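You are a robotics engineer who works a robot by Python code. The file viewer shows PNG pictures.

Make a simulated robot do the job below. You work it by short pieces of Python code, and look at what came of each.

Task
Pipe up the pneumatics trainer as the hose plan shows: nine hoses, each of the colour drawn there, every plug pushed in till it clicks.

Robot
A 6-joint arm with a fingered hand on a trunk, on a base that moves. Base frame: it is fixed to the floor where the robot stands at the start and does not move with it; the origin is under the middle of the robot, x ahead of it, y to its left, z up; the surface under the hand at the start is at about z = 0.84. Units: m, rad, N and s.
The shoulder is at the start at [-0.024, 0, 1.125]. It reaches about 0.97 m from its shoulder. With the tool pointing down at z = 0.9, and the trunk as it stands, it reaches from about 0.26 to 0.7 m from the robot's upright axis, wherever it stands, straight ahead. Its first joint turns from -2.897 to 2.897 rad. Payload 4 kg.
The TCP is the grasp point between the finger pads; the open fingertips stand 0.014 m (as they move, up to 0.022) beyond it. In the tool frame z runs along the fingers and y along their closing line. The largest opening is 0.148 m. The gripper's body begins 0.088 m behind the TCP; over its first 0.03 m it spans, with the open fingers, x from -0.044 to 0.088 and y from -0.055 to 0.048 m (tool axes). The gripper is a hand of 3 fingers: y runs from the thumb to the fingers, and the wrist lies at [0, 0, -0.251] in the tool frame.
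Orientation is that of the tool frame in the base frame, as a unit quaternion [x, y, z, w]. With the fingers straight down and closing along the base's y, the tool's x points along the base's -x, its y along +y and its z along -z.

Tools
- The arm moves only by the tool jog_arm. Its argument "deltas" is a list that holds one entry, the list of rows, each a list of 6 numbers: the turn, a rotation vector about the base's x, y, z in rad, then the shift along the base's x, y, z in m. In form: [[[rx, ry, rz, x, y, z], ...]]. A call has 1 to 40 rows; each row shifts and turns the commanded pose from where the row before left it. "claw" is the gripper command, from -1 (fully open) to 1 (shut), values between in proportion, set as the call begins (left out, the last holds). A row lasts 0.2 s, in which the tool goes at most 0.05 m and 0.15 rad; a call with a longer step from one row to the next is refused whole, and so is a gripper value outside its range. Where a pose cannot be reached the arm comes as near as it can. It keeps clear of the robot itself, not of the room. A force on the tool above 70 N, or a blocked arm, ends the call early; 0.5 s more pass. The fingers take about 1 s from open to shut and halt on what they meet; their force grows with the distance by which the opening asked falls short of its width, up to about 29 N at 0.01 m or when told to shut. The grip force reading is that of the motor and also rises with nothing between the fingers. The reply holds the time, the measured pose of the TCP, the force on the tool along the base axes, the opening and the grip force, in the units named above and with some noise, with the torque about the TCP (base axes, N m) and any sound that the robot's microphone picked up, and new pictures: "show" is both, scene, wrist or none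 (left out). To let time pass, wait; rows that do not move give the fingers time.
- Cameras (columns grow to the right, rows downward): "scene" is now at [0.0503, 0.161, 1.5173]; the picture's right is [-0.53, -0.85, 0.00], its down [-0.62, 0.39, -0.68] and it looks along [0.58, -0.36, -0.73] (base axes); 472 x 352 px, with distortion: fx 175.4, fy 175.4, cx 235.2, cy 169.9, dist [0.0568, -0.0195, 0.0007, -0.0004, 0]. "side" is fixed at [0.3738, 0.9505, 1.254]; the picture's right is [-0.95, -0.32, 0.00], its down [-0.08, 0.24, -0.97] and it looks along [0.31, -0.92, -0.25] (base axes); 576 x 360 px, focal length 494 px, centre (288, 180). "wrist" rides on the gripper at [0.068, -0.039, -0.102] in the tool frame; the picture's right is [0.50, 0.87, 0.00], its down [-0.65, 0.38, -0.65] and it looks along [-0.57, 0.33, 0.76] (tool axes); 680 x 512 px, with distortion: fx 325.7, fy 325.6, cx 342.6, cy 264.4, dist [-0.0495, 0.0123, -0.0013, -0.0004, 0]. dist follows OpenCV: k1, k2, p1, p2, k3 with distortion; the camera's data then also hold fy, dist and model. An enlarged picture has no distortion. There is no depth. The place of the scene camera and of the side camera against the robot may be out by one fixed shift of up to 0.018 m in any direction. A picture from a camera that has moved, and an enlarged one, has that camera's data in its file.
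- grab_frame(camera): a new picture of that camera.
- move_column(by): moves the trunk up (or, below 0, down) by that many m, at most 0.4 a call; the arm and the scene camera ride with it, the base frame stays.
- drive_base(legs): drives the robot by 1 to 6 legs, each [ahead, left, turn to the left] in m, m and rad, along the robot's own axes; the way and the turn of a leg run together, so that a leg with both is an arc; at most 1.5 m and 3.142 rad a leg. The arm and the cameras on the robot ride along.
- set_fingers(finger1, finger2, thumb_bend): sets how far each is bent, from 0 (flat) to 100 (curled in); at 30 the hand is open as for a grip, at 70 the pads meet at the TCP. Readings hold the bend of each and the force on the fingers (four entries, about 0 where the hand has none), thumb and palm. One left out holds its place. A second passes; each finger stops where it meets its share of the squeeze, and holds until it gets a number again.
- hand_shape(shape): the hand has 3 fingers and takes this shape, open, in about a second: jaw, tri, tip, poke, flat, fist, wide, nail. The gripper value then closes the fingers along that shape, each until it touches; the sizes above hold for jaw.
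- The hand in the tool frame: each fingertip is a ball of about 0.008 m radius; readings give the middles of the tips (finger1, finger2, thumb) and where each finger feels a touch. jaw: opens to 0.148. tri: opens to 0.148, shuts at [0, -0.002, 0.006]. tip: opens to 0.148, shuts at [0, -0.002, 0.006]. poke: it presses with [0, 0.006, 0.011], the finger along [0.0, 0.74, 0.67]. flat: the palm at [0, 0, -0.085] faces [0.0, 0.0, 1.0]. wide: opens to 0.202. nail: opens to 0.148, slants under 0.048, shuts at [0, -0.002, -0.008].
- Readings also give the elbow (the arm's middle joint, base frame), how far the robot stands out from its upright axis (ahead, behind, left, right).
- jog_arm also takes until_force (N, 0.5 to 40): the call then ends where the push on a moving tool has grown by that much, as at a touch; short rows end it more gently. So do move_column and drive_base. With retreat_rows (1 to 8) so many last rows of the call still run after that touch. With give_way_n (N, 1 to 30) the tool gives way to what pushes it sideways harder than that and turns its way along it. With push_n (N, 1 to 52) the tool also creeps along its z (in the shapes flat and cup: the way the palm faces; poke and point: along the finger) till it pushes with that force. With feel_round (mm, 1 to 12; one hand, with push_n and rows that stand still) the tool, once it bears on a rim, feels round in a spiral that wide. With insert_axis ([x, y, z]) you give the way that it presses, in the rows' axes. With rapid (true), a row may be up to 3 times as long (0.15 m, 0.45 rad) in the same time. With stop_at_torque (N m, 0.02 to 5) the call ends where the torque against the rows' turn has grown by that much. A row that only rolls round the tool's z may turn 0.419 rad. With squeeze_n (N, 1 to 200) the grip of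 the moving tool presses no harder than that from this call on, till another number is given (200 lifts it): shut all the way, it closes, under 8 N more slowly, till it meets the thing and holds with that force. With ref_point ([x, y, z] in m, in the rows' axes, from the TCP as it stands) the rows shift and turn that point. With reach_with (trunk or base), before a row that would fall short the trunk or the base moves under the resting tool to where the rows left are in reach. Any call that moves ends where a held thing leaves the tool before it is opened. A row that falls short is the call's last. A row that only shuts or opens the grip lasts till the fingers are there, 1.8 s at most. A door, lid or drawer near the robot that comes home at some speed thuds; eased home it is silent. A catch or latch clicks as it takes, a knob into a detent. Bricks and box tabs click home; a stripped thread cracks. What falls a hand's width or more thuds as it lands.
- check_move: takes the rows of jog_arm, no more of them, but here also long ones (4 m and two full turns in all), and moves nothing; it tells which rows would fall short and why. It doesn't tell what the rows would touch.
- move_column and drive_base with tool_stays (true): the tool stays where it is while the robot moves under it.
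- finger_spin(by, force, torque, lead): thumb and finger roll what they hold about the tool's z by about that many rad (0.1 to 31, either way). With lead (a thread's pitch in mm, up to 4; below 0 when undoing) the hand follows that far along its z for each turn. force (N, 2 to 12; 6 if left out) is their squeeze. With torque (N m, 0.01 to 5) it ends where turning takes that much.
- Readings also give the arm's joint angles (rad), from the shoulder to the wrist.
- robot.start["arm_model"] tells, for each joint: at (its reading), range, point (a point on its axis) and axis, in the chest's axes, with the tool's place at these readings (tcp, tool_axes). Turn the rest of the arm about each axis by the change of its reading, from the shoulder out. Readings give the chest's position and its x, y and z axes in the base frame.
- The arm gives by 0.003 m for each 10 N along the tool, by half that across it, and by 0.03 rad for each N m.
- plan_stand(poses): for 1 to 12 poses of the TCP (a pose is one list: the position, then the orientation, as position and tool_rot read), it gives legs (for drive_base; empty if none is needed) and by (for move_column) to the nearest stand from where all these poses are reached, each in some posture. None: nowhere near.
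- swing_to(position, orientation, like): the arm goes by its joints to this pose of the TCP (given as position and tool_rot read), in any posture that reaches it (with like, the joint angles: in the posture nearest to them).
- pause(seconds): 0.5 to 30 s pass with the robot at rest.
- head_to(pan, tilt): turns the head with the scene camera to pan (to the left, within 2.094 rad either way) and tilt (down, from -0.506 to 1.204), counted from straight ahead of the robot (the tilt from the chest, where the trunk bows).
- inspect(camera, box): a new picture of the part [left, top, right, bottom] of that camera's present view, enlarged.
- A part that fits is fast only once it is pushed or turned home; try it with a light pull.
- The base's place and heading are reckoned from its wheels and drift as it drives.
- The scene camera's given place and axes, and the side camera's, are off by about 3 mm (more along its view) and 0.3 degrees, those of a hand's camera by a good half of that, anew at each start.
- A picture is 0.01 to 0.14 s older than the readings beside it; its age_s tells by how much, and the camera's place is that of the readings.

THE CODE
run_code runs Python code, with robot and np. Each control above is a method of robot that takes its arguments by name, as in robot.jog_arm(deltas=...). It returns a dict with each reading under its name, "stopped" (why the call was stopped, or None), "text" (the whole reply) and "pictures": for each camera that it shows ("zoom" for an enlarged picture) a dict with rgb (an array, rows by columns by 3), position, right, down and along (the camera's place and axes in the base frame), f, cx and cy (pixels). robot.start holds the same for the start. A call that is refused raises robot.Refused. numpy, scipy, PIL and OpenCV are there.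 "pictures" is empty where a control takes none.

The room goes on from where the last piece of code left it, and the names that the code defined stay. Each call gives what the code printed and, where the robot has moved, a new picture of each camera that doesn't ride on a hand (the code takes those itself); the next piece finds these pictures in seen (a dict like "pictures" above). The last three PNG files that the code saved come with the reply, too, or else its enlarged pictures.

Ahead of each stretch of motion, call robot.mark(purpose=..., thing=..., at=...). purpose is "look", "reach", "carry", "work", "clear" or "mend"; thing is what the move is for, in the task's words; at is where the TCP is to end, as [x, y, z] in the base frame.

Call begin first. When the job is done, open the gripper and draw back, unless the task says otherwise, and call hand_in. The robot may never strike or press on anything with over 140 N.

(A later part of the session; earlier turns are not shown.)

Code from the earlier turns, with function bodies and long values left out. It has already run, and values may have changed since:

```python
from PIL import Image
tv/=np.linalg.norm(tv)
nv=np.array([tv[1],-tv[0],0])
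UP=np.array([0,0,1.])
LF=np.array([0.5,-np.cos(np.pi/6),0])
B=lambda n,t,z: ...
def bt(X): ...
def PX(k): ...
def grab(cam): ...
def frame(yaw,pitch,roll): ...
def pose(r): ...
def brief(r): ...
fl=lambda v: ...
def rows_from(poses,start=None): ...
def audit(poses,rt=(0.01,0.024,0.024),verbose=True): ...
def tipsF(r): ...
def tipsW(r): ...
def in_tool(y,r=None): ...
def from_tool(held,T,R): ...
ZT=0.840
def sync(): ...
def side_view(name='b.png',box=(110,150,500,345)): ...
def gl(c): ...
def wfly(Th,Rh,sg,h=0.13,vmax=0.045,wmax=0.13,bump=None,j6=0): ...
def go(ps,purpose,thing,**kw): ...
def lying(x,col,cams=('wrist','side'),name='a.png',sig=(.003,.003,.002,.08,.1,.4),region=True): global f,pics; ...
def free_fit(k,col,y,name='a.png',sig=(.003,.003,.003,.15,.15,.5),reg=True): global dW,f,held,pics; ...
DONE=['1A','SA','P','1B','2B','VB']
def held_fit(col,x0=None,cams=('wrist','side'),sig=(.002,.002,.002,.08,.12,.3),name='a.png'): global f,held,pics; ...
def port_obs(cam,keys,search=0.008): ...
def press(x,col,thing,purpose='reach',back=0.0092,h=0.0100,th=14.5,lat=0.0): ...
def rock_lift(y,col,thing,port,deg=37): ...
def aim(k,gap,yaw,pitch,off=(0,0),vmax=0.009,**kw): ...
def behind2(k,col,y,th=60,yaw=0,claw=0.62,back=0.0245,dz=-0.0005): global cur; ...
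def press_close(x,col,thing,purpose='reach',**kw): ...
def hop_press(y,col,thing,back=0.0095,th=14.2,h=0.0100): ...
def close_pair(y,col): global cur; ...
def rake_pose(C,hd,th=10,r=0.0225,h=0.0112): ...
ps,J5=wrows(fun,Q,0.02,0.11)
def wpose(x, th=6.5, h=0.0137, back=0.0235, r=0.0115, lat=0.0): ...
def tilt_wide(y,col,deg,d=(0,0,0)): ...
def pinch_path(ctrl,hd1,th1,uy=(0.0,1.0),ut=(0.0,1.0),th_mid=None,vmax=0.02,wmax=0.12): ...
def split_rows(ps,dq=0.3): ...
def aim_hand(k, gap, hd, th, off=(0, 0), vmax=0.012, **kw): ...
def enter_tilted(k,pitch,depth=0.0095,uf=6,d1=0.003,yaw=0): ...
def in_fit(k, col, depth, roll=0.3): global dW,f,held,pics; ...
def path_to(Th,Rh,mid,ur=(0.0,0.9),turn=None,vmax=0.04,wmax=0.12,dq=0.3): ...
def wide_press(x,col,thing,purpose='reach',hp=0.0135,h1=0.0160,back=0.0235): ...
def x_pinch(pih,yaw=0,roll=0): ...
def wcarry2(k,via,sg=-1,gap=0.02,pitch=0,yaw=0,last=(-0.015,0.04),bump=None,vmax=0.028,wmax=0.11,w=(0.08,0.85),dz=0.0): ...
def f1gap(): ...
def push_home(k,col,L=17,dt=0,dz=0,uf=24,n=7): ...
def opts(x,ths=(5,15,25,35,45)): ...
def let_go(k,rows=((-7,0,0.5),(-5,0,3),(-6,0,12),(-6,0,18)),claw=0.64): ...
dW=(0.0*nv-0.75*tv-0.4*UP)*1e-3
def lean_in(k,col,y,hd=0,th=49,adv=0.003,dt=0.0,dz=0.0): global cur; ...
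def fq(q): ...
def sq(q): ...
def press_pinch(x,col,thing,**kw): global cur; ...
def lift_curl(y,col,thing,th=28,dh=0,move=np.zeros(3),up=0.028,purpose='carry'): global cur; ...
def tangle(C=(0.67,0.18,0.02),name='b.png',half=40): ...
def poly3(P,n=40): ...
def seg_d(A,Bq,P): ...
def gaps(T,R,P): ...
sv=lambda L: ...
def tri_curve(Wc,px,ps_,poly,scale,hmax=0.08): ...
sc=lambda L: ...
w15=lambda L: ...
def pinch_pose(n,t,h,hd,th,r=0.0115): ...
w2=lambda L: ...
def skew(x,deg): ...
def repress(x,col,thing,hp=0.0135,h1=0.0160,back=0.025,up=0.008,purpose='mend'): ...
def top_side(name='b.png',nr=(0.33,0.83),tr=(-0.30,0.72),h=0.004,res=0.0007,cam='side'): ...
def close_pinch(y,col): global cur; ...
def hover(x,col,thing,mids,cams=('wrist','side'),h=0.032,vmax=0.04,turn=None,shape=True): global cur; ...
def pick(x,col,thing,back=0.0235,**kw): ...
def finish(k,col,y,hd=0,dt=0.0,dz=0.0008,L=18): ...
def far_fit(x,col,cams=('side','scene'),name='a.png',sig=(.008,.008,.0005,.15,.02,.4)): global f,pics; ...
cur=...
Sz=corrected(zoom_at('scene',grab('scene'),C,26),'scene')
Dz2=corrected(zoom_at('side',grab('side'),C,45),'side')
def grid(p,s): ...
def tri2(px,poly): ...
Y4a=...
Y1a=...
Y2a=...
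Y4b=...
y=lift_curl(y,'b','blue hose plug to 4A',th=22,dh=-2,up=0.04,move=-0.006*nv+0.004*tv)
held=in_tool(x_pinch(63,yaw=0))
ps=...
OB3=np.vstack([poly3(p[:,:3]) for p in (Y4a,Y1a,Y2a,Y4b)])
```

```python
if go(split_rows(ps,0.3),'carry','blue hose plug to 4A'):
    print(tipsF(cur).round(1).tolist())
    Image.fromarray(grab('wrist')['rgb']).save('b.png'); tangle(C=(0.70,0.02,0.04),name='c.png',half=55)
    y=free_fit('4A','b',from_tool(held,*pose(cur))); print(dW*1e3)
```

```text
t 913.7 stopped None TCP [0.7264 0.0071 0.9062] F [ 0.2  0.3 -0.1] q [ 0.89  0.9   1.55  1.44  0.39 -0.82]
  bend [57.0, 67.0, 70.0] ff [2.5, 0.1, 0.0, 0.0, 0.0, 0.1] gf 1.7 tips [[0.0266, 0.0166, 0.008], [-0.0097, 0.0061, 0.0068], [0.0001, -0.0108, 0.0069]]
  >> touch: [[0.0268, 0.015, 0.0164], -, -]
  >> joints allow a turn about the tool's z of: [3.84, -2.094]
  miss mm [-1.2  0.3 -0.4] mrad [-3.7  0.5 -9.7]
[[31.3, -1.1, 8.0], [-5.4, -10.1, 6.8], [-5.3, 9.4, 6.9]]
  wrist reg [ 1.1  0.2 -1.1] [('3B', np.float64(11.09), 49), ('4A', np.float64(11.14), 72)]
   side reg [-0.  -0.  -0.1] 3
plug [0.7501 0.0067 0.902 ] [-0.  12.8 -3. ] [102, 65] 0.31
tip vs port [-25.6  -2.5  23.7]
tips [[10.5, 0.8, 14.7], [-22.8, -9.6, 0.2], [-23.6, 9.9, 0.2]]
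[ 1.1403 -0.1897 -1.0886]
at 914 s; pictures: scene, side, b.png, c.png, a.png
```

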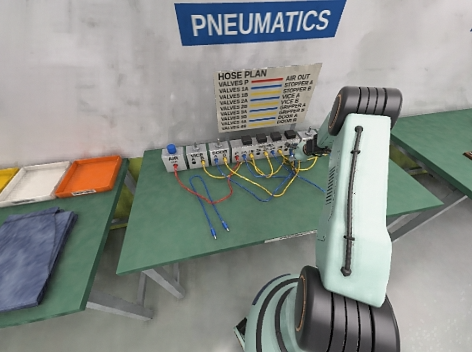

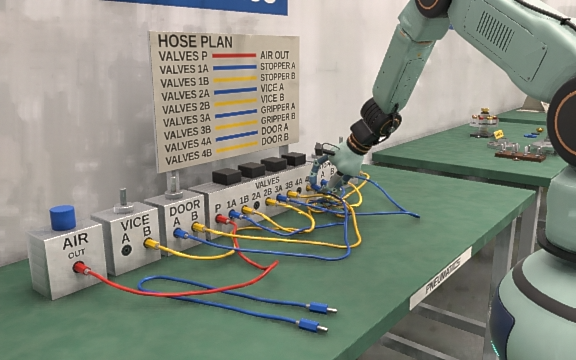

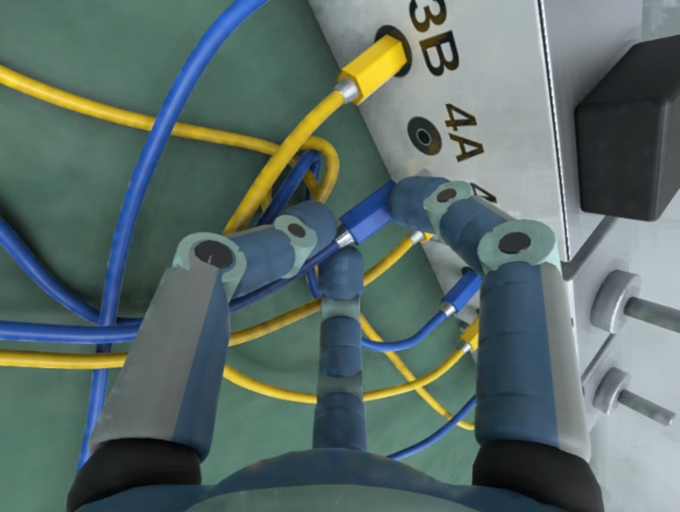

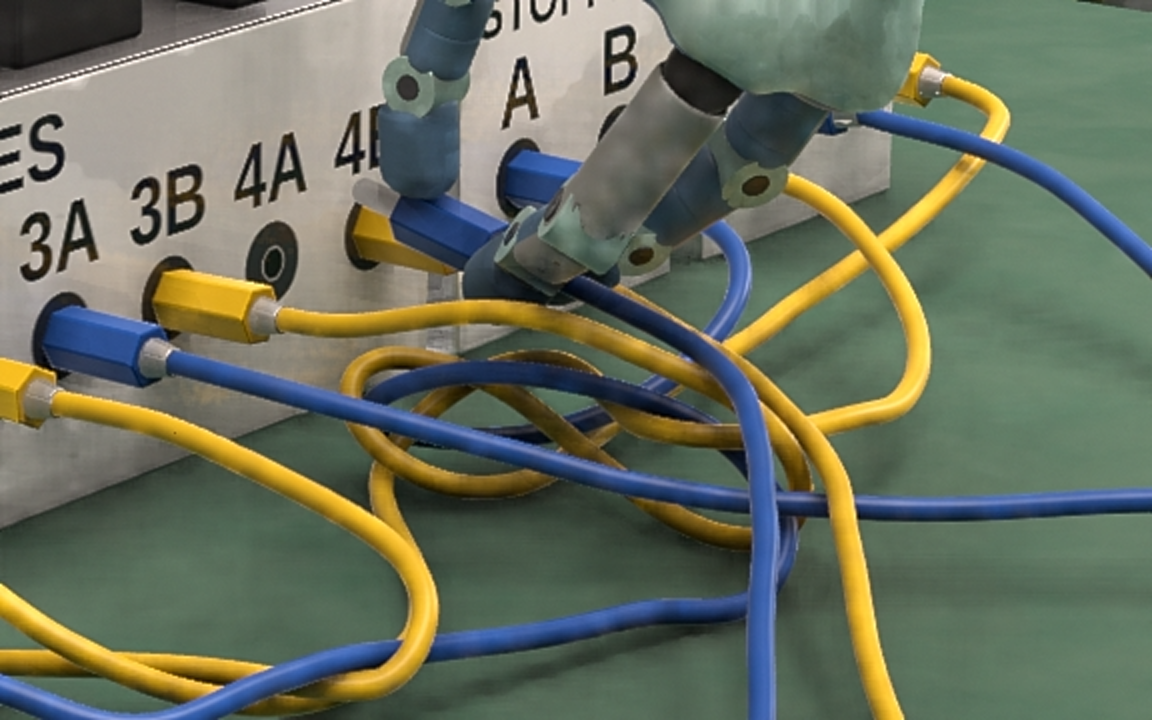

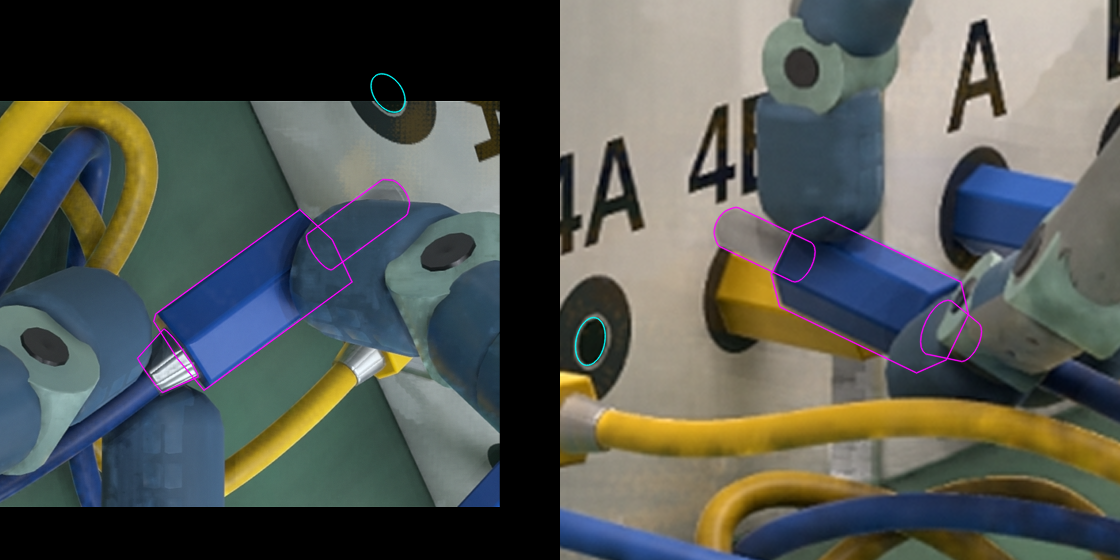

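```python
robot.mark(purpose='carry',thing='blue hose plug to 4A',at=fl(pose(cur)[0]+0.019*nv-0.022*UP))
if aim('4A',0.0065,-1,10.5,off=(0,0.0005),vmax=0.007,box=-0.01):
    print(tipsF(cur).round(1).tolist())
    y=free_fit('4A','b',from_tool(held,*pose(cur))); print(dW*1e3,f1gap()); brief(cur)
    Image.fromarray(grab('wrist')['rgb']).save('b.png'); tangle(C=(0.70,0.02,0.04),name='c.png',half=55)
```

```text
audit {'n': 6.0, 'err': 0.0, 'lim': 1.022, 'j5': 0.373, 'dq': 0.056, 'box': 0.027, 'table': 0.023} q_end [ 0.86  0.97  1.44  1.25  0.37 -0.58]
t 915.3 stopped None TCP [0.745  0.0092 0.8858] F [-1.5 -0.6  0.5] q [ 0.86  0.97  1.43  1.23  0.38 -0.57]
  bend [57.0, 67.0, 70.0] ff [2.4, 0.0, 0.0, 0.0, 0.0, 0.0] gf 1.4 tips [[0.0266, 0.0166, 0.008], [-0.0097, 0.0061, 0.0068], [0.0001, -0.0108, 0.0069]]
  >> touch: [[0.0275, 0.0157, 0.0171], -, -]
  >> joints allow a turn about the tool's z of: [3.491, -2.443]
  miss mm [-0.4 -1.   0.1] mrad [0.7 1.2 7.8]
[[31.3, -1.1, 8.0], [-5.4, -10.1, 6.8], [-5.3, 9.4, 6.9]]
  wrist reg [ 0.7 -0.7 -0.2] [('3B', np.float64(11.13), 50), ('4A', np.float64(11.15), 48)]
   side reg [-0.  -0.  -0.1] 2
plug [0.7687 0.01   0.8804] [ 0.4 10.5  0.7] [107, 62] 0.31
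tip vs port [-6.7  1.   1. ]
tips [[10.3, 0.6, 15.6], [-23.2, -9.1, 1.0], [-23.6, 10.5, 1.3]]
[ 0.4451 -0.9047 -0.2392] [np.float64(13.6), np.float64(13.8)]
t 915.3 stopped None TCP [0.7451 0.0115 0.8862] F [-1.5 -0.6  0.5] q [ 0.86  0.97  1.43  1.23  0.38 -0.57]
  bend [57.0, 67.0, 70.0] ff [2.4, 0.0, 0.0, 0.0, 0.0, 0.0] gf 1.4 tips [[0.0266, 0.0166, 0.008], [-0.0097, 0.0061, 0.0068], [0.0001, -0.0108, 0.0069]]
  >> touch: [[0.0275, 0.0157, 0.0171], -, -]
  >> joints allow a turn about the tool's z of: [3.491, -2.443]
at 915 s; pictures: scene, side, a.png, b.png, c.png
```

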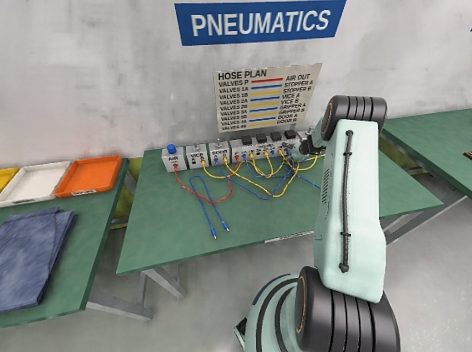

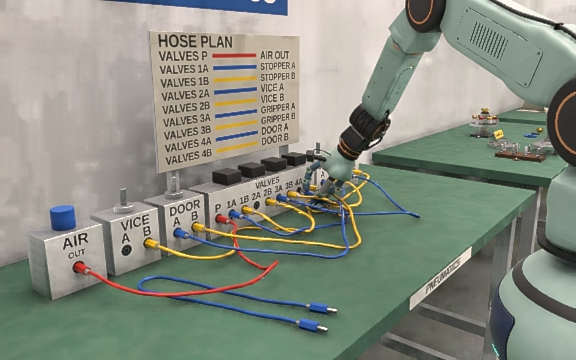

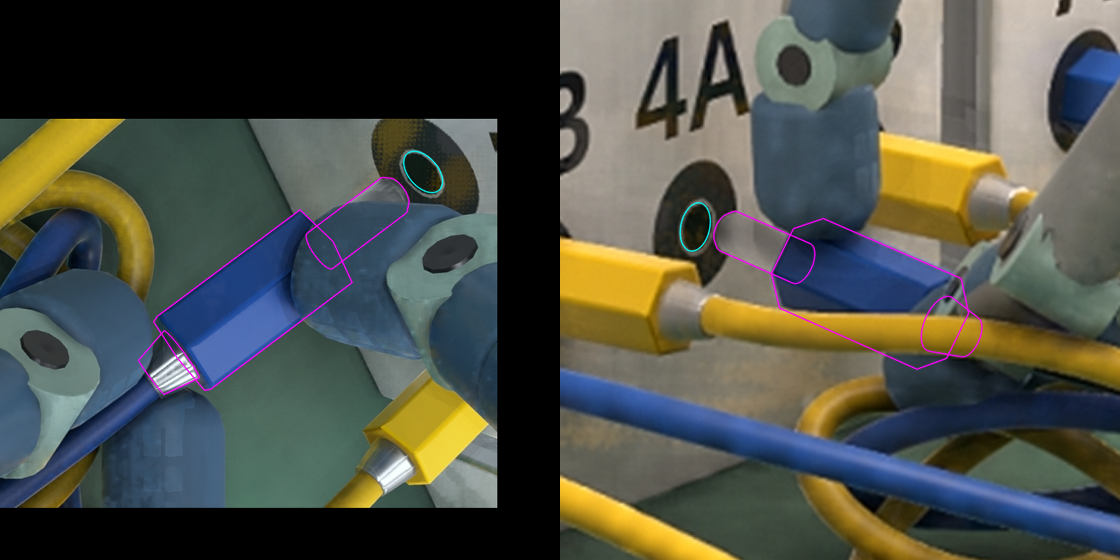

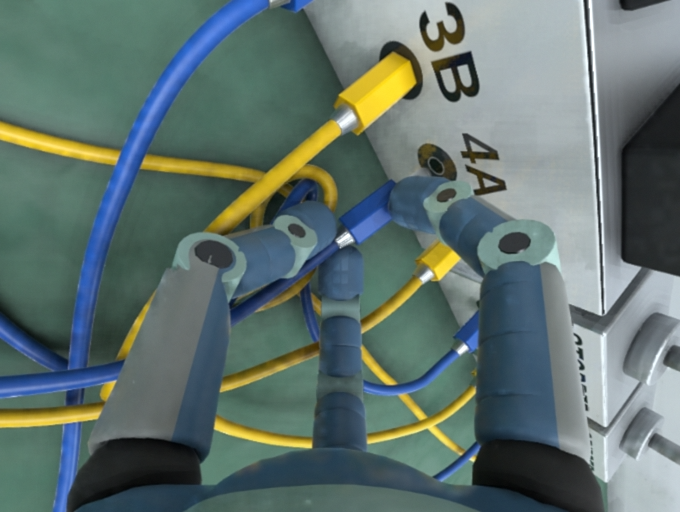

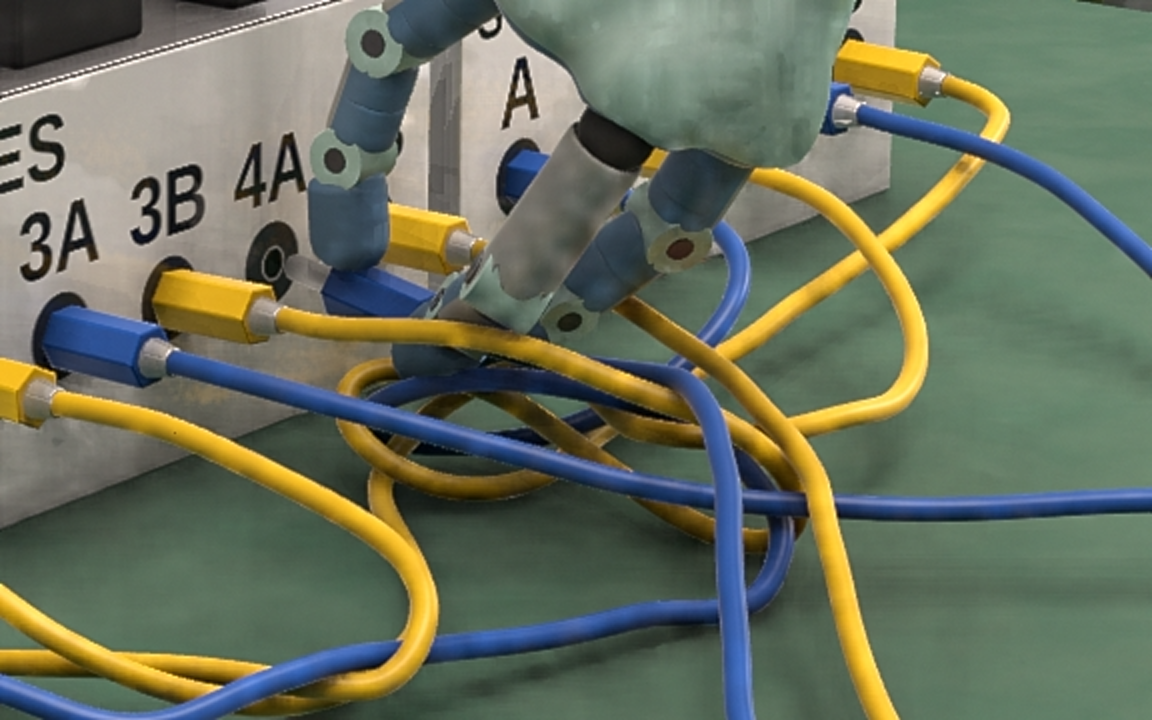

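```python
enter_tilted('4A',10.5,depth=0.0072,uf=6,d1=0.003,yaw=0)
y=in_fit('4A','b',0.006,roll=y[5]%1.047); print(f1gap())
```

```text
audit {'n': 8.0, 'err': 0.0, 'lim': 1.072, 'j5': 0.376, 'dq': 0.022, 'box': 0.012, 'table': 0.025} q_end [ 0.85  0.98  1.39  1.13  0.39 -0.45]
side [ 0.     -0.     -9.5552]
t 917.4 stopped None TCP [0.7576 0.0103 0.8936] F [-4.4  0.1  0.8] q [ 0.85  0.98  1.38  1.13  0.39 -0.45]
  bend [59.0, 67.0, 70.0] ff [0.1, 0.0, 0.0, 0.1, 0.0, 0.0] gf 0.0 tips [[0.0228, 0.0135, 0.0068], [-0.0097, 0.0061, 0.0068], [0.0001, -0.0108, 0.0069]]
  >> joints allow a turn about the tool's z of: [3.491, -2.443]
  miss mm [-1.4 -0.5 -1.4] mrad [-0.8  2.6 -2.8]
[[26.5, -0.3, 6.8], [-5.4, -10.1, 6.8], [-5.3, 9.4, 6.9]]
   side reg [-0.  -0.  -0.1] 2
plug [0.7797 0.0087 0.8847] [-0.9  0.4 11.2] [72, 67] 0.39
depth 4.7 tips in plug [[4.0, 0.3, 18.9], [-21.5, -10.4, 0.3], [-22.2, 9.2, 0.5]] tilt [-0.9  0.4]
[np.float64(5.0), np.float64(5.2)]
at 917 s; pictures: scene, side, a.png
```

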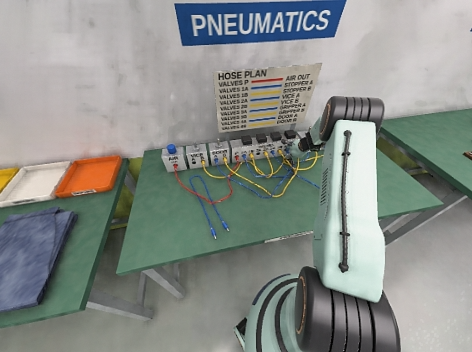

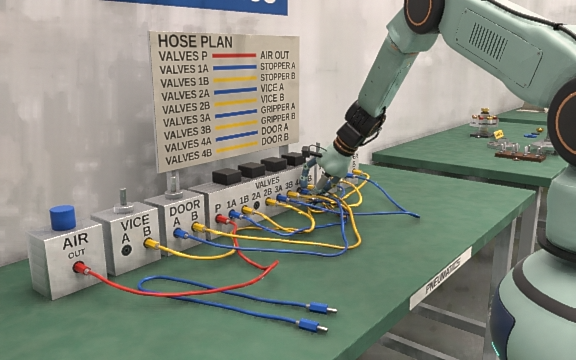

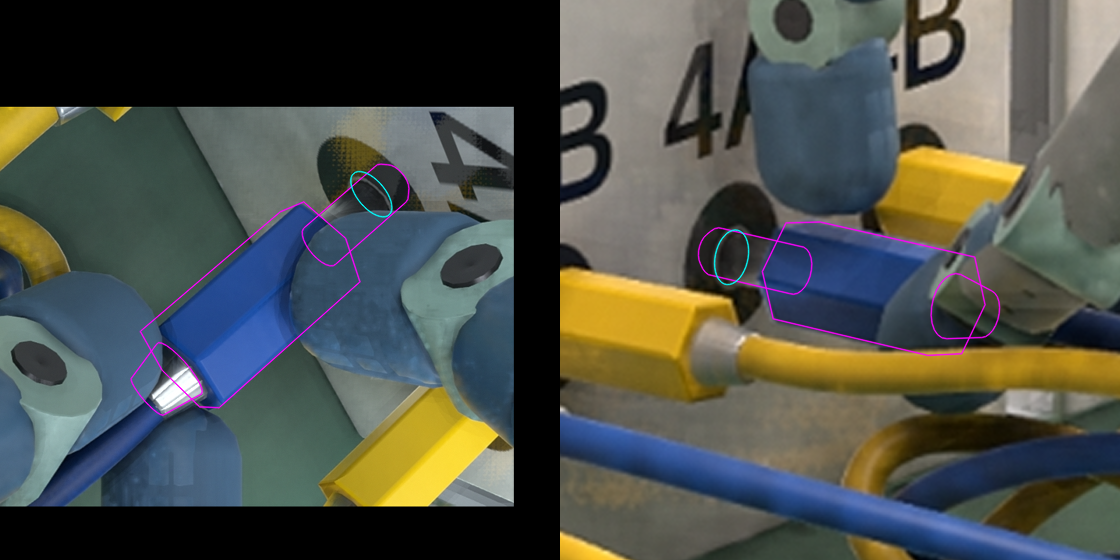

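```python
y=lean_in('4A','b',y,hd=0,th=47,adv=0.005,dz=0.0005,dt=-0.0003)
dep=(y[:3]+dW+0.03*frame(*y[3:])[:,0]-PX('4A'))@nv
if dep>0.006 and np.abs(np.degrees(y[3:5])).max()<4 and min(f1gap())>12:
    y=push_home('4A','b',L=17,dt=0,dz=0.5,uf=22,n=8); print(DONE)
```

```text
audit {'n': 7.0, 'err': 0.0, 'lim': 0.912, 'j5': 0.363, 'dq': 0.141, 'box': 0.012, 'table': 0.036} q_end [ 0.86  0.98  1.52  1.95  0.43 -1.26]
t 920.5 stopped None TCP [0.7609 0.0091 0.8944] F [-5.3  0.  -0.5] q [ 0.87  0.98  1.51  1.92  0.44 -1.24]
  bend [65.0, 67.0, 70.0] ff [0.0, 0.3, 0.0, 0.0, 1.0, 0.0] gf 0.4 tips [[0.0152, 0.0083, 0.0055], [-0.0097, 0.0065, 0.0076], [0.0001, -0.0089, 0.0062]]
  >> touch: [-, -, [0.0029, -0.0061, 0.0118]]
  >> joints allow a turn about the tool's z of: [4.189, -1.745]
  miss mm [-1.2 -0.8 -0.9] mrad [-0.3  3.6  4. ]
  touch th [-0.5  6.7 11.8] h 46.1
   side reg [-0.  -0.  -0.1] 2
plug [0.7842 0.0088 0.8859] [-1.2 -3.4  4.6] [70, 58] 0.35
depth 9.2 tips in plug [[-5.5, 0.6, 17.3], [-19.1, -10.7, -0.5], [-20.0, 7.5, 1.1]] tilt [-1.2 -3.4]
[np.float64(13.2), np.float64(13.4)] [[17.3, 0.4, 5.5], [-5.2, -10.5, 7.6], [-4.4, 7.8, 6.2]]
t 922.4 stopped None TCP [0.7701 0.0088 0.8946] F [-24.9   2.9   0.1] q [ 0.86  1.    1.46  1.85  0.42 -1.15]
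  bend [65.0, 67.0, 70.0] ff [0.1, 2.8, 0.0, 0.0, 14.9, 0.0] gf 8.4 tips [[0.0152, 0.0083, 0.0055], [-0.011, 0.0049, 0.0062], [-0.0001, -0.0092, 0.0071]]
  >> touch: [-, [-0.006, 0.006, 0.0113], [0.0018, -0.0066, 0.0106]]
  >> joints allow a turn about the tool's z of: [4.189, -1.745]
  >> heard: snap
  touch f2 [-2.2 -8.2 11.3] h 45.2
  touch th [-1.7  6.6 10.6] h 46.0
  moved [8.2 0.1 1.7]
[[17.3, 0.4, 5.5], [-7.1, -9.7, 6.2], [-4.7, 7.9, 7.1]] [np.float64(4.9), np.float64(5.1)] SNAP
depth wrist 17.2 side 15.9 tips in plug [[-6.1, 0.3, 17.5], [-22.7, -9.3, -0.6], [-19.9, 8.3, 0.5]] tilt [2.1 3.6]
['1A', 'SA', 'P', '1B', '2B', 'VB', 'SB', '3B', 'GB', '3A', 'GA', 'AIR', '4B', 'DB', 'DA', '4A']
at 922 s; pictures: scene, side, a.png
```

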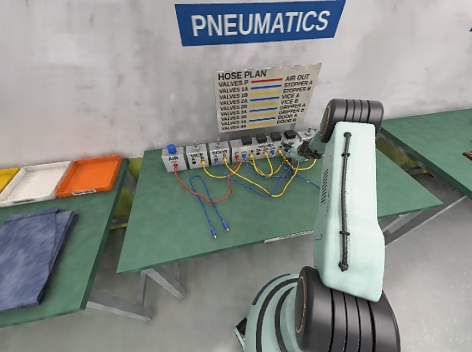

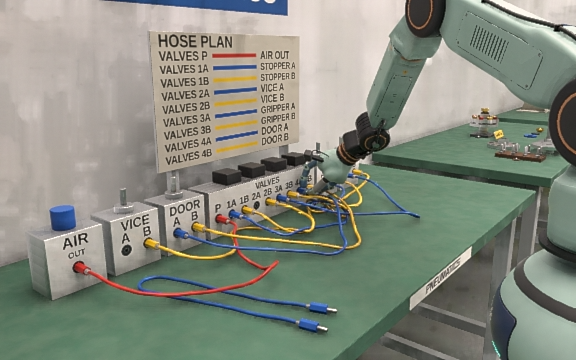

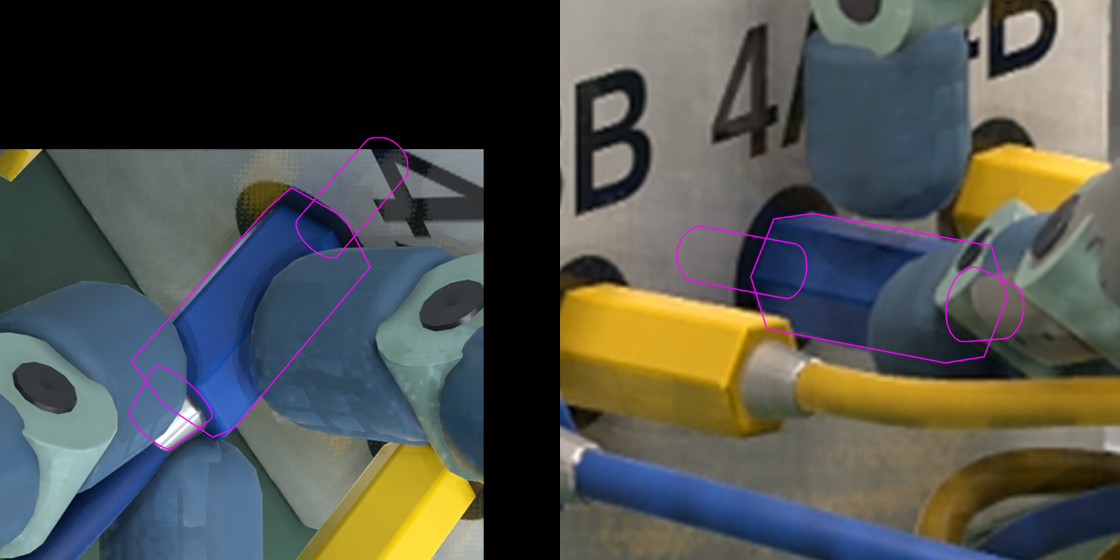

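```python
let_go('4A')
xl=far_fit(np.r_[B(0.417,0.483,ZT+0.007),np.radians(-162),0,0],'b',sig=(.003,.003,.0005,.06,.02,.4),name='a.png')
xr=far_fit(np.r_[B(0.436,0.431,ZT+0.007),np.radians(-161),0,0],'b',sig=(.003,.003,.0005,.06,.02,.4),name='a.png')
im=top_side('b.png'); im=top_side('c.png',cam='scene',nr=(0.15,0.95),tr=(-0.05,1.15),res=0.0009)
```

```text
t 923.7 stopped None TCP [0.7566 0.0083 0.9272] F [ 0.1 -0.4  0. ] q [ 0.88  0.9   1.56  1.85  0.43 -1.16]
  bend [63.0, 63.0, 63.0] ff [0.0, 0.0, 0.1, 0.0, 0.1, 0.1] gf 0.0 tips [[0.0184, 0.0098, 0.0061], [-0.0186, 0.0111, 0.0063], [0.0003, -0.0212, 0.0063]]
  >> joints allow a turn about the tool's z of: [4.189, -1.745]
  moved [-13.6  -0.9  32.9]
plug [0.4148 0.4843 0.847 ] [-168.1    0.5  -69.3] [113, 127] 0.37
plug [0.4336 0.4328 0.8483] [-160.8    1.5  -27.2] [83, 122] 0.39
at 924 s; pictures: scene, side, a.png, b.png, c.png
```

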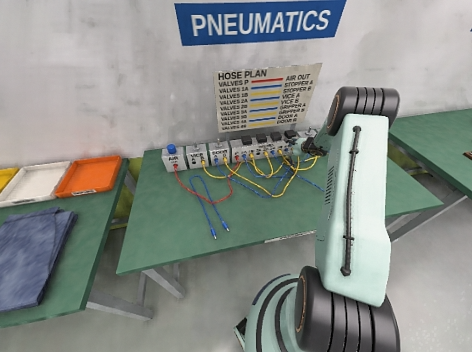

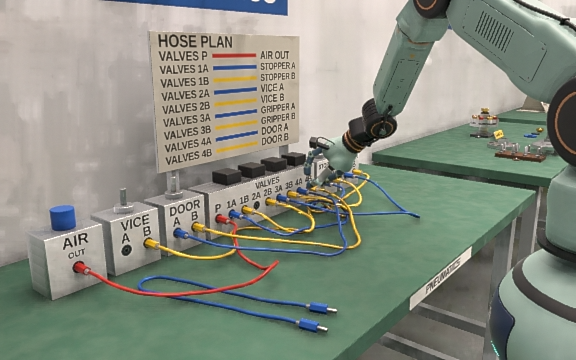

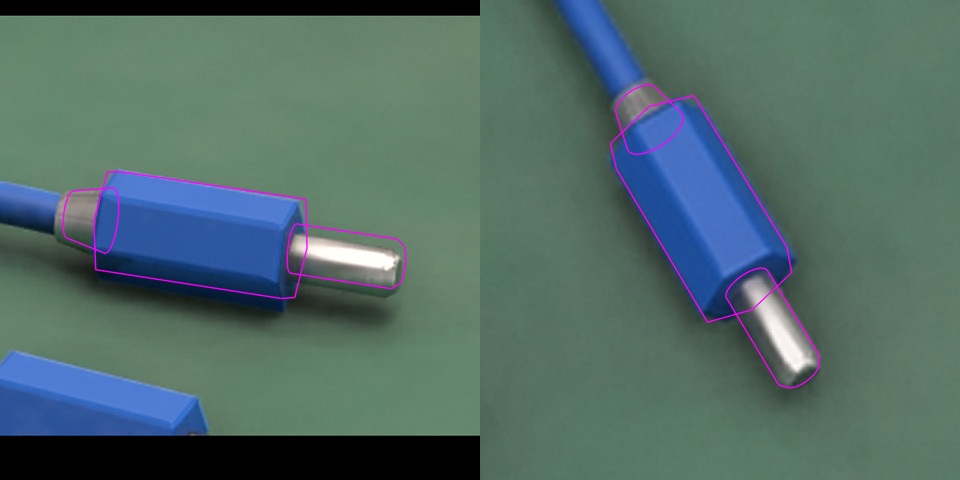

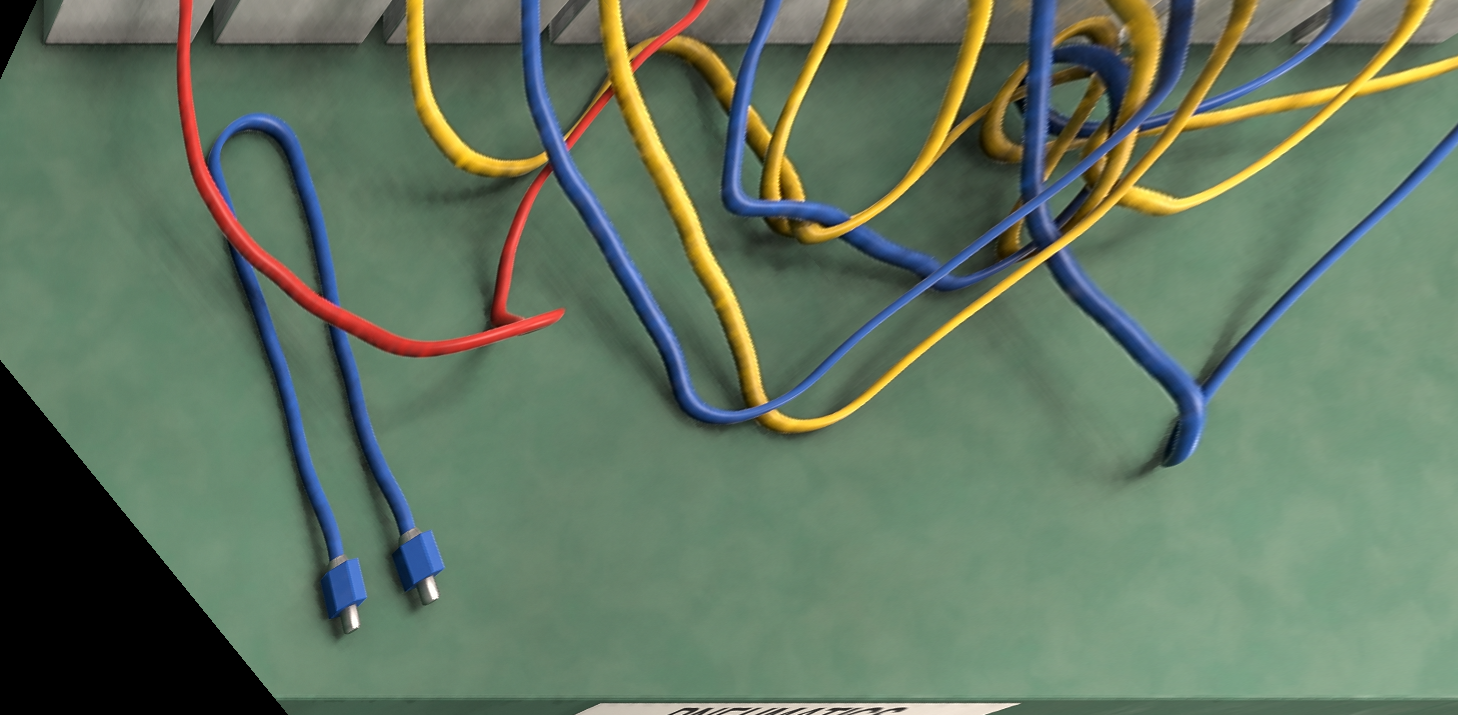

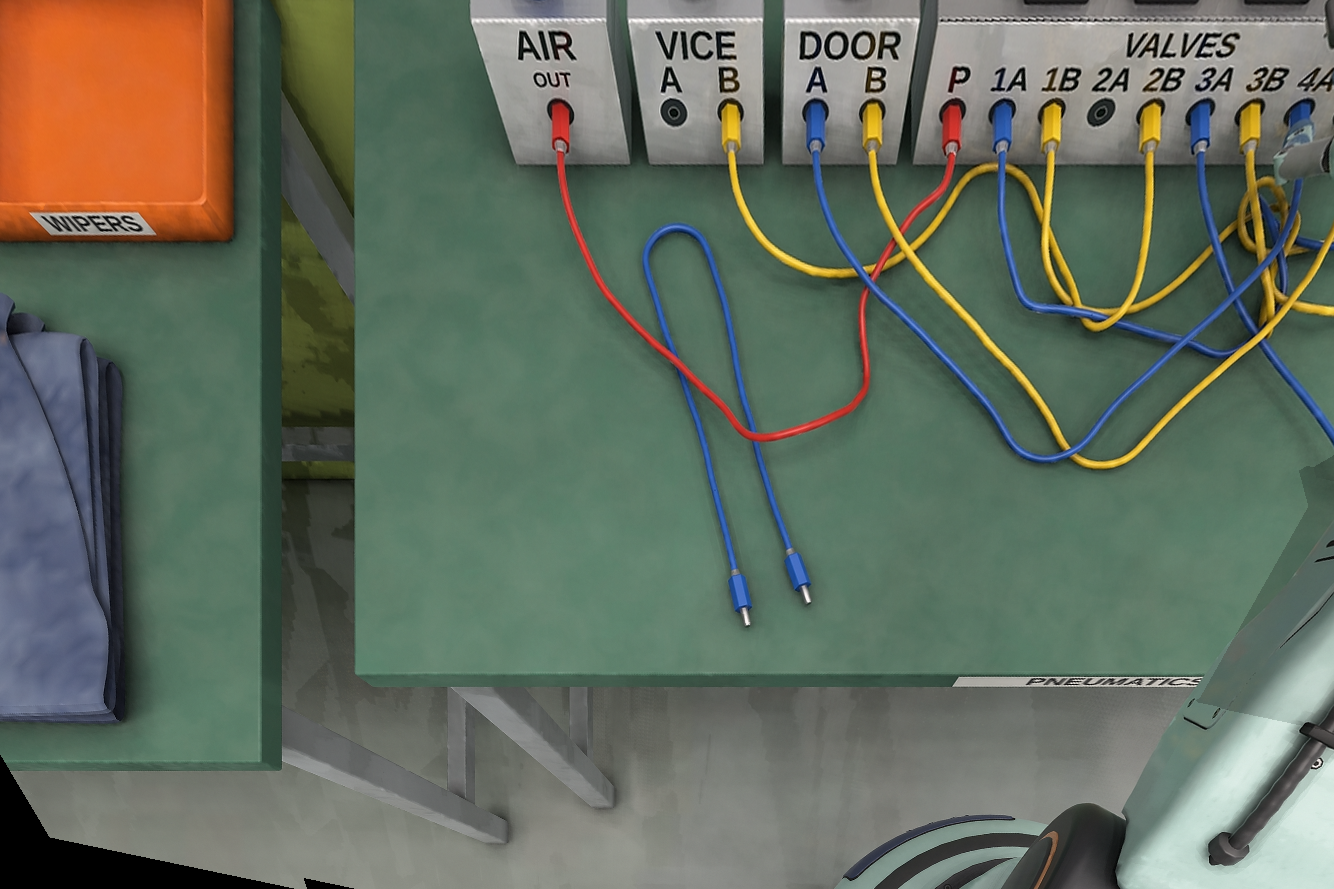

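```python
x=xl.copy(); x[5]%=1.047; Th,Rh=wpose(x,th=5,h=0.0137+0.034)
ps=wfly(Th,Rh,+1,h=0.17,vmax=0.045,wmax=0.14); print(J5.round(2),f1gap()); print([round(float(p[0][2]-ZT),3) for p in ps])
print(robot.check_move(deltas=[rows_from(ps)])['text'][:200])
if J5.min()>0.2:
    robot.mark(purpose='reach',thing='blue hose plug for 2A',at=fl(Th))
    cur=robot.set_fingers(finger1=52,finger2=64,thumb_bend=64); sync()
    if go(ps,'reach','blue hose plug for 2A'):
        print(tipsF(cur).round(1).tolist()); x=lying(x,'b',cams=('wrist',),sig=(.003,.003,.0005,.06,.02,.4))
```

```text
q [ 0.88  0.9   1.56  1.84  0.43 -1.16] -> [-0.15  0.56  2.12  0.03  0.48 -1.83] margin [0.36 3.  ] rows 27 clear [0.07  0.036]
[0.43 0.43 0.44 0.44 0.44 0.44 0.45 0.45 0.45 0.45 0.45 0.46 0.46 0.46 0.46 0.46 0.46 0.47 0.47 0.47 0.47 0.47 0.47 0.48 0.48 0.48 0.48] [np.float64(16.0), np.float64(16.6)]
[0.101, 0.114, 0.123, 0.13, 0.135, 0.139, 0.142, 0.144, 0.145, 0.146, 0.146, 0.146, 0.145, 0.143, 0.141, 0.139, 0.136, 0.133, 0.129, 0.125, 0.119, 0.113, 0.106, 0.097, 0.085, 0.067, 0.054]
every row is in reach
fingertips at the last pose, as now bent (base frame): [[0.557, 0.305, 0.889], [0.591, 0.319, 0.886], [0.585, 0.283, 0.886]]
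t 930.8 stopped None TCP [0.4317 0.4875 0.8929] F [ 0.2 -0.   0.1] q [-0.15  0.56  2.12  0.03  0.48 -1.83]
  bend [52.0, 64.0, 64.0] ff [0.0, 0.0, 0.0, 0.1, 0.0, 0.0] gf 0.1 tips [[0.0358, 0.0214, 0.0063], [-0.0166, 0.0107, 0.0055], [0.0003, -0.0183, 0.0058]]
  >> joints allow a turn about the tool's z of: [4.712, -1.047]
  miss mm [-1.1 -0.5 -1.3] mrad [-0.2  2.  -0.5]
[[41.7, -0.6, 6.3], [-9.0, -17.6, 5.5], [-8.9, 16.0, 5.8]]
plug [0.416  0.4832 0.8476] [-168.2   -2.3   62.3] [159] 0.25
[[24.8, 0.1, 44.2], [-25.8, -16.9, 40.5], [-25.6, 16.7, 40.2]] [51.8 48.  47.8]
at 931 s; pictures: scene, side, a.png
```

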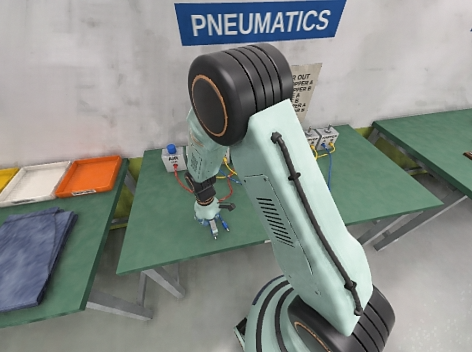

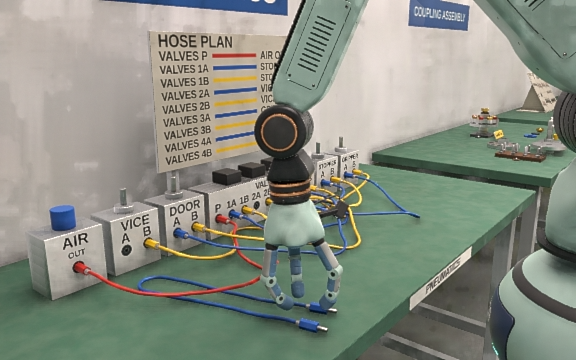

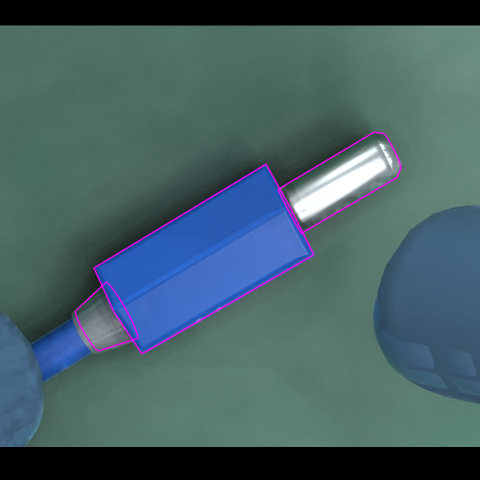

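```python
x[5]-=1.047
y,ok=pick(x,'b','blue hose plug for 2A'); print(ok)
if not ok:
    y2=held_fit('b',x0=y,cams=('wrist',),sig=(.001,.001,.003,.03,.05,.2),name='b.png')
```

```text
tilt 3.4 [[23.9, -0.2, 16.0], [-26.8, -17.1, 13.8], [-26.6, 16.4, 13.5]]
audit {'n': 6.0, 'err': 0.0, 'lim': 0.431, 'j5': 0.362, 'dq': 0.03, 'box': 0.315, 'table': 0.002} q_end [-0.15  0.63  2.13  0.02  0.36 -1.81]
t 932.4 stopped None TCP [0.4316 0.488  0.8601] F [ 0.1 -0.5  5.9] q [-0.15  0.64  2.12  0.01  0.37 -1.8 ]
  bend [52.0, 64.0, 64.0] ff [5.3, 0.0, 0.0, 0.0, 0.0, 0.1] gf 2.8 tips [[0.0358, 0.0214, 0.0063], [-0.0166, 0.0107, 0.0055], [0.0003, -0.0183, 0.0058]]
  >> touch: [[0.0368, 0.0198, 0.0152], -, -]
  >> joints allow a turn about the tool's z of: [4.712, -1.222]
  miss mm [-2.3  1.5  0.3] mrad [-4.8  4.5 -0.4]
  touch f1 [41.8  1.3 15.2] h 8.3
plug [0.4143 0.4849 0.8498] [-165.6  -12.    -3.2] [137] 0.24
[[23.0, -1.6, 7.4], [-28.4, -16.1, 4.8], [-26.7, 17.4, 4.6]] [17.1 14.6 14.4]
pitched [[20.9, -1.6, 12.0], [-28.8, -16.1, -1.2], [-27.1, 17.4, -1.1]]
t 933.8 stopped None TCP [0.432  0.4882 0.8603] F [0.2 0.3 5.1] q [-0.15  0.64  2.12  0.01  0.38 -1.8 ]
  bend [52.0, 68.0, 69.0] ff [4.0, 0.1, 0.0, 0.1, 0.0, 0.1] gf 2.0 tips [[0.0358, 0.0214, 0.0063], [-0.0099, 0.006, 0.0058], [0.0009, -0.0105, 0.0066]]
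  >> mean force: [-0.55, -0.23, 5.41]
  >> touch: [[0.0374, 0.0198, 0.0154], -, -]
[[41.7, -0.6, 6.3], [-5.6, -10.1, 5.8], [-4.5, 9.5, 6.6]] sep 19.7
plug [0.4158 0.484  0.8513] [-167.   -13.     0.4] [134] 0.27
tips [[20.8, -1.2, 12.8], [-24.8, -9.6, -0.4], [-23.1, 10.0, -0.7]] pitch in hand 73.3 yaw 1.3
True
at 934 s; pictures: scene, side, a.png, b.png
```

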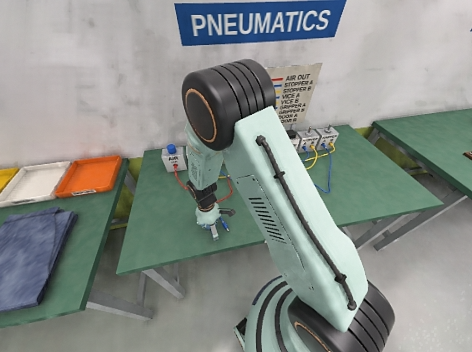

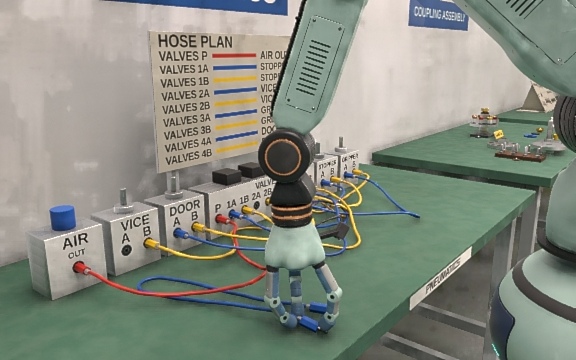

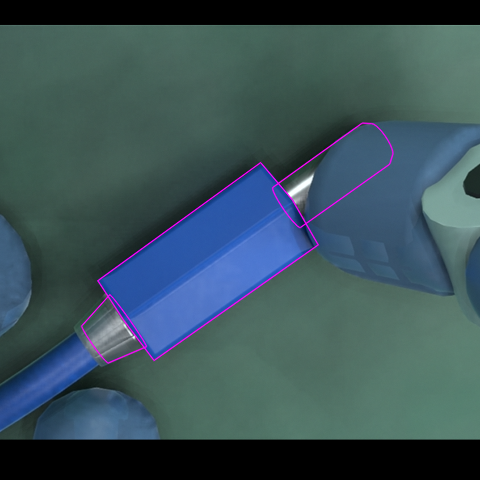

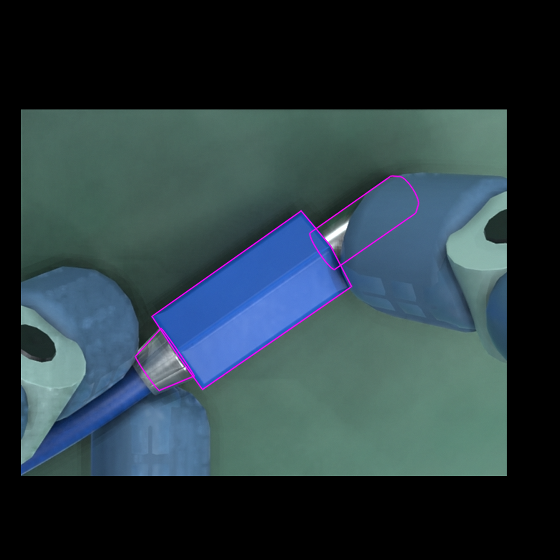

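```python
y=lift_curl(y,'b','blue hose plug to 2A',th=22,dh=-2,up=0.034,move=0.008*tv)
P0=tipsW(cur)[1:].mean(0)
ctrl=[B(0.44,0.62,ZT+0.06),B(0.48,0.74,ZT+0.075),B(0.45,0.88,ZT+0.12)]
ps=split_rows(pinch_path(ctrl,128-360,28,uy=(0,0.75),vmax=0.024,wmax=0.09),0.25); audit(ps,(0.033,0.012,0.012))
ref=np.mean(cur['fingertips'][1:],0); Ap=np.array([0.735,0.545]); Fp=np.array([0.434,0.433]); LB=np.linalg.norm(Ap-bt(P0)[:2])+0.004; LA=np.linalg.norm(Ap-Fp)
for i,(T_,R_) in enumerate(ps):
    H=bt(T_+R_@ref); d=H[:2]-Ap; L=np.sqrt(LB**2-(H[2]-ZT)**2+0.04**2)
    if np.linalg.norm(d)>L: Ap=H[:2]-d/np.linalg.norm(d)*L
    e=Fp-Ap; Fp=Ap+e/np.linalg.norm(e)*LA; l=R_@LF
    if i%2==0 or i==len(ps)-1: print(H.round(3),'hand',round(np.degrees(np.arctan2(-l@nv,l@tv))%360),'chord',round(np.degrees(np.arctan2(d[1],d[0]))%360),'apex',Ap.round(3),'free',Fp.round(3))
```

```text
audit {'n': 5.0, 'err': 0.0, 'lim': 0.478, 'j5': 0.458, 'dq': 0.159, 'box': 0.258, 'table': 0.011} q_end [-0.11  0.7   1.85  0.12  0.9  -1.91]
t 935.2 stopped None TCP [0.4345 0.4955 0.8948] F [-0.6  0.4  0.3] q [-0.12  0.7   1.85  0.12  0.89 -1.91]
  bend [52.0, 68.0, 70.0] ff [0.2, 0.1, 0.0, 0.0, 0.0, 0.1] gf 0.2 tips [[0.0353, 0.02, 0.0061], [-0.01, 0.0058, 0.0068], [0.0009, -0.0105, 0.0066]]
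  >> joints allow a turn about the tool's z of: [4.887, -1.047]
  miss mm [-1.9 -0.8 -3. ] mrad [ 3.1 -1.5  0.9]
t 936.4 stopped None TCP [0.4347 0.4954 0.8945] F [-0.  -0.2  0. ] q [-0.11  0.7   1.85  0.12  0.89 -1.91]
  bend [56.0, 68.0, 70.0] ff [1.8, 0.0, 0.0, 0.0, 0.0, 0.0] gf 1.0 tips [[0.0282, 0.0161, 0.0096], [-0.01, 0.0058, 0.0068], [0.0009, -0.0105, 0.0066]]
  >> mean force: [0.17, -0.14, -0.32]
  >> touch: [[0.0269, 0.0167, 0.0171], -, -]
[[32.5, 0.2, 9.6], [-5.8, -10.0, 6.8], [-4.5, 9.5, 6.6]]
plug [0.4132 0.493  0.8826] [-168.2   -3.3   -1.1] [110] 0.28
tips [[11.0, 0.9, 15.6], [-24.9, -8.7, 1.9], [-23.5, 10.8, 2.6]] pitch in hand 64.8 yaw 0.8
audit {'n': 20.0, 'err': 0.0, 'lim': 0.731, 'j5': 0.878, 'dq': 0.088, 'box': 0.249, 'table': 0.037} q_end [-0.5   0.97  1.06  0.53  1.02 -0.61]
[0.437 0.508 0.888] hand 189 chord 187 apex [0.735 0.545] free [0.434 0.433]
[0.441 0.553 0.893] hand 181 chord 178 apex [0.735 0.545] free [0.434 0.433]
[0.445 0.593 0.898] hand 171 chord 171 apex [0.735 0.545] free [0.434 0.433]
[0.45  0.629 0.903] hand 161 chord 164 apex [0.735 0.545] free [0.434 0.433]
[0.454 0.666 0.909] hand 151 chord 157 apex [0.73  0.547] free [0.431 0.432]
[0.458 0.705 0.916] hand 142 chord 150 apex [0.717 0.554] free [0.421 0.428]
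[0.461 0.749 0.925] hand 133 chord 143 apex [0.697 0.569] free [0.411 0.423]
[0.461 0.793 0.935] hand 128 chord 136 apex [0.673 0.59 ] free [0.402 0.418]
[0.457 0.837 0.947] hand 128 chord 131 apex [0.647 0.619] free [0.399 0.415]
[0.451 0.874 0.958] hand 128 chord 127 apex [0.625 0.647] free [0.401 0.417]
[0.45 0.88 0.96] hand 128 chord 127 apex [0.621 0.653] free [0.402 0.418]
at 936 s; pictures: scene, side, a.png
```

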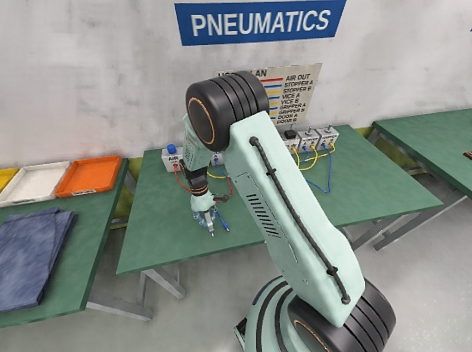

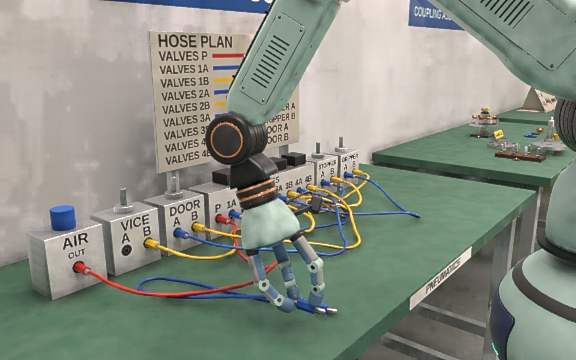

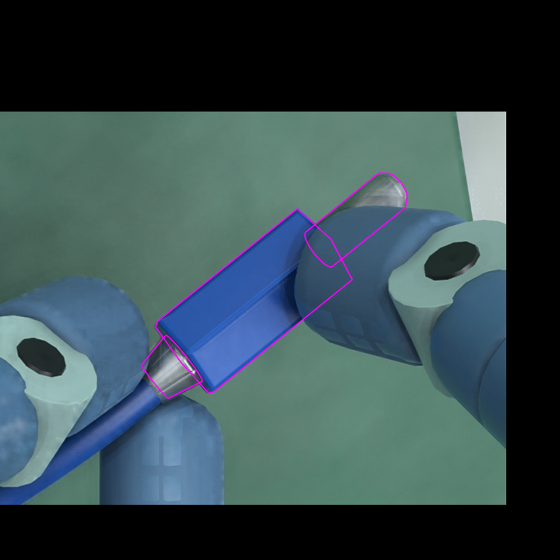

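```python
ctrl=[B(0.45,0.62,ZT+0.06),B(0.50,0.74,ZT+0.075),B(0.47,0.875,ZT+0.115)]
ps=split_rows(pinch_path(ctrl,120-360,28,uy=(0,0.92),vmax=0.022,wmax=0.09),0.25); audit(ps,(0.033,0.012,0.012))
if go(ps,'carry','blue hose plug to 2A: draw its hose out from under the red one'):
    print(tipsF(cur).round(1).tolist())
    Image.fromarray(grab('wrist')['rgb']).save('b.png'); side_view('a.png',box=(20,165,410,360)); im=top_side('c.png',cam='scene',nr=(0.25,0.85),tr=(0.0,0.95),res=0.0008)
```

```text
audit {'n': 20.0, 'err': 0.0, 'lim': 0.733, 'j5': 0.899, 'dq': 0.086, 'box': 0.237, 'table': 0.037} q_end [-0.48  0.95  1.1   0.54  0.94 -0.52]
t 940.8 stopped None TCP [0.4696 0.8762 0.9633] F [ 0.5 -0.1 -0.2] q [-0.48  0.96  1.09  0.53  0.94 -0.51]
  bend [57.0, 68.0, 70.0] ff [3.1, 0.0, 0.0, 0.0, 0.0, 0.1] gf 1.4 tips [[0.0273, 0.0152, 0.008], [-0.01, 0.0058, 0.0068], [0.0009, -0.0105, 0.0066]]
  >> touch: [[0.0267, 0.0167, 0.0173], -, -]
  >> joints allow a turn about the tool's z of: [3.491, -2.443]
  miss mm [ 0.5  0.2 -0. ] mrad [-5.  -4.2 -0.2]
[[31.2, 0.5, 8.0], [-5.8, -10.0, 6.8], [-4.5, 9.5, 6.6]]
at 941 s; pictures: scene, side, b.png, a.png, c.png
```

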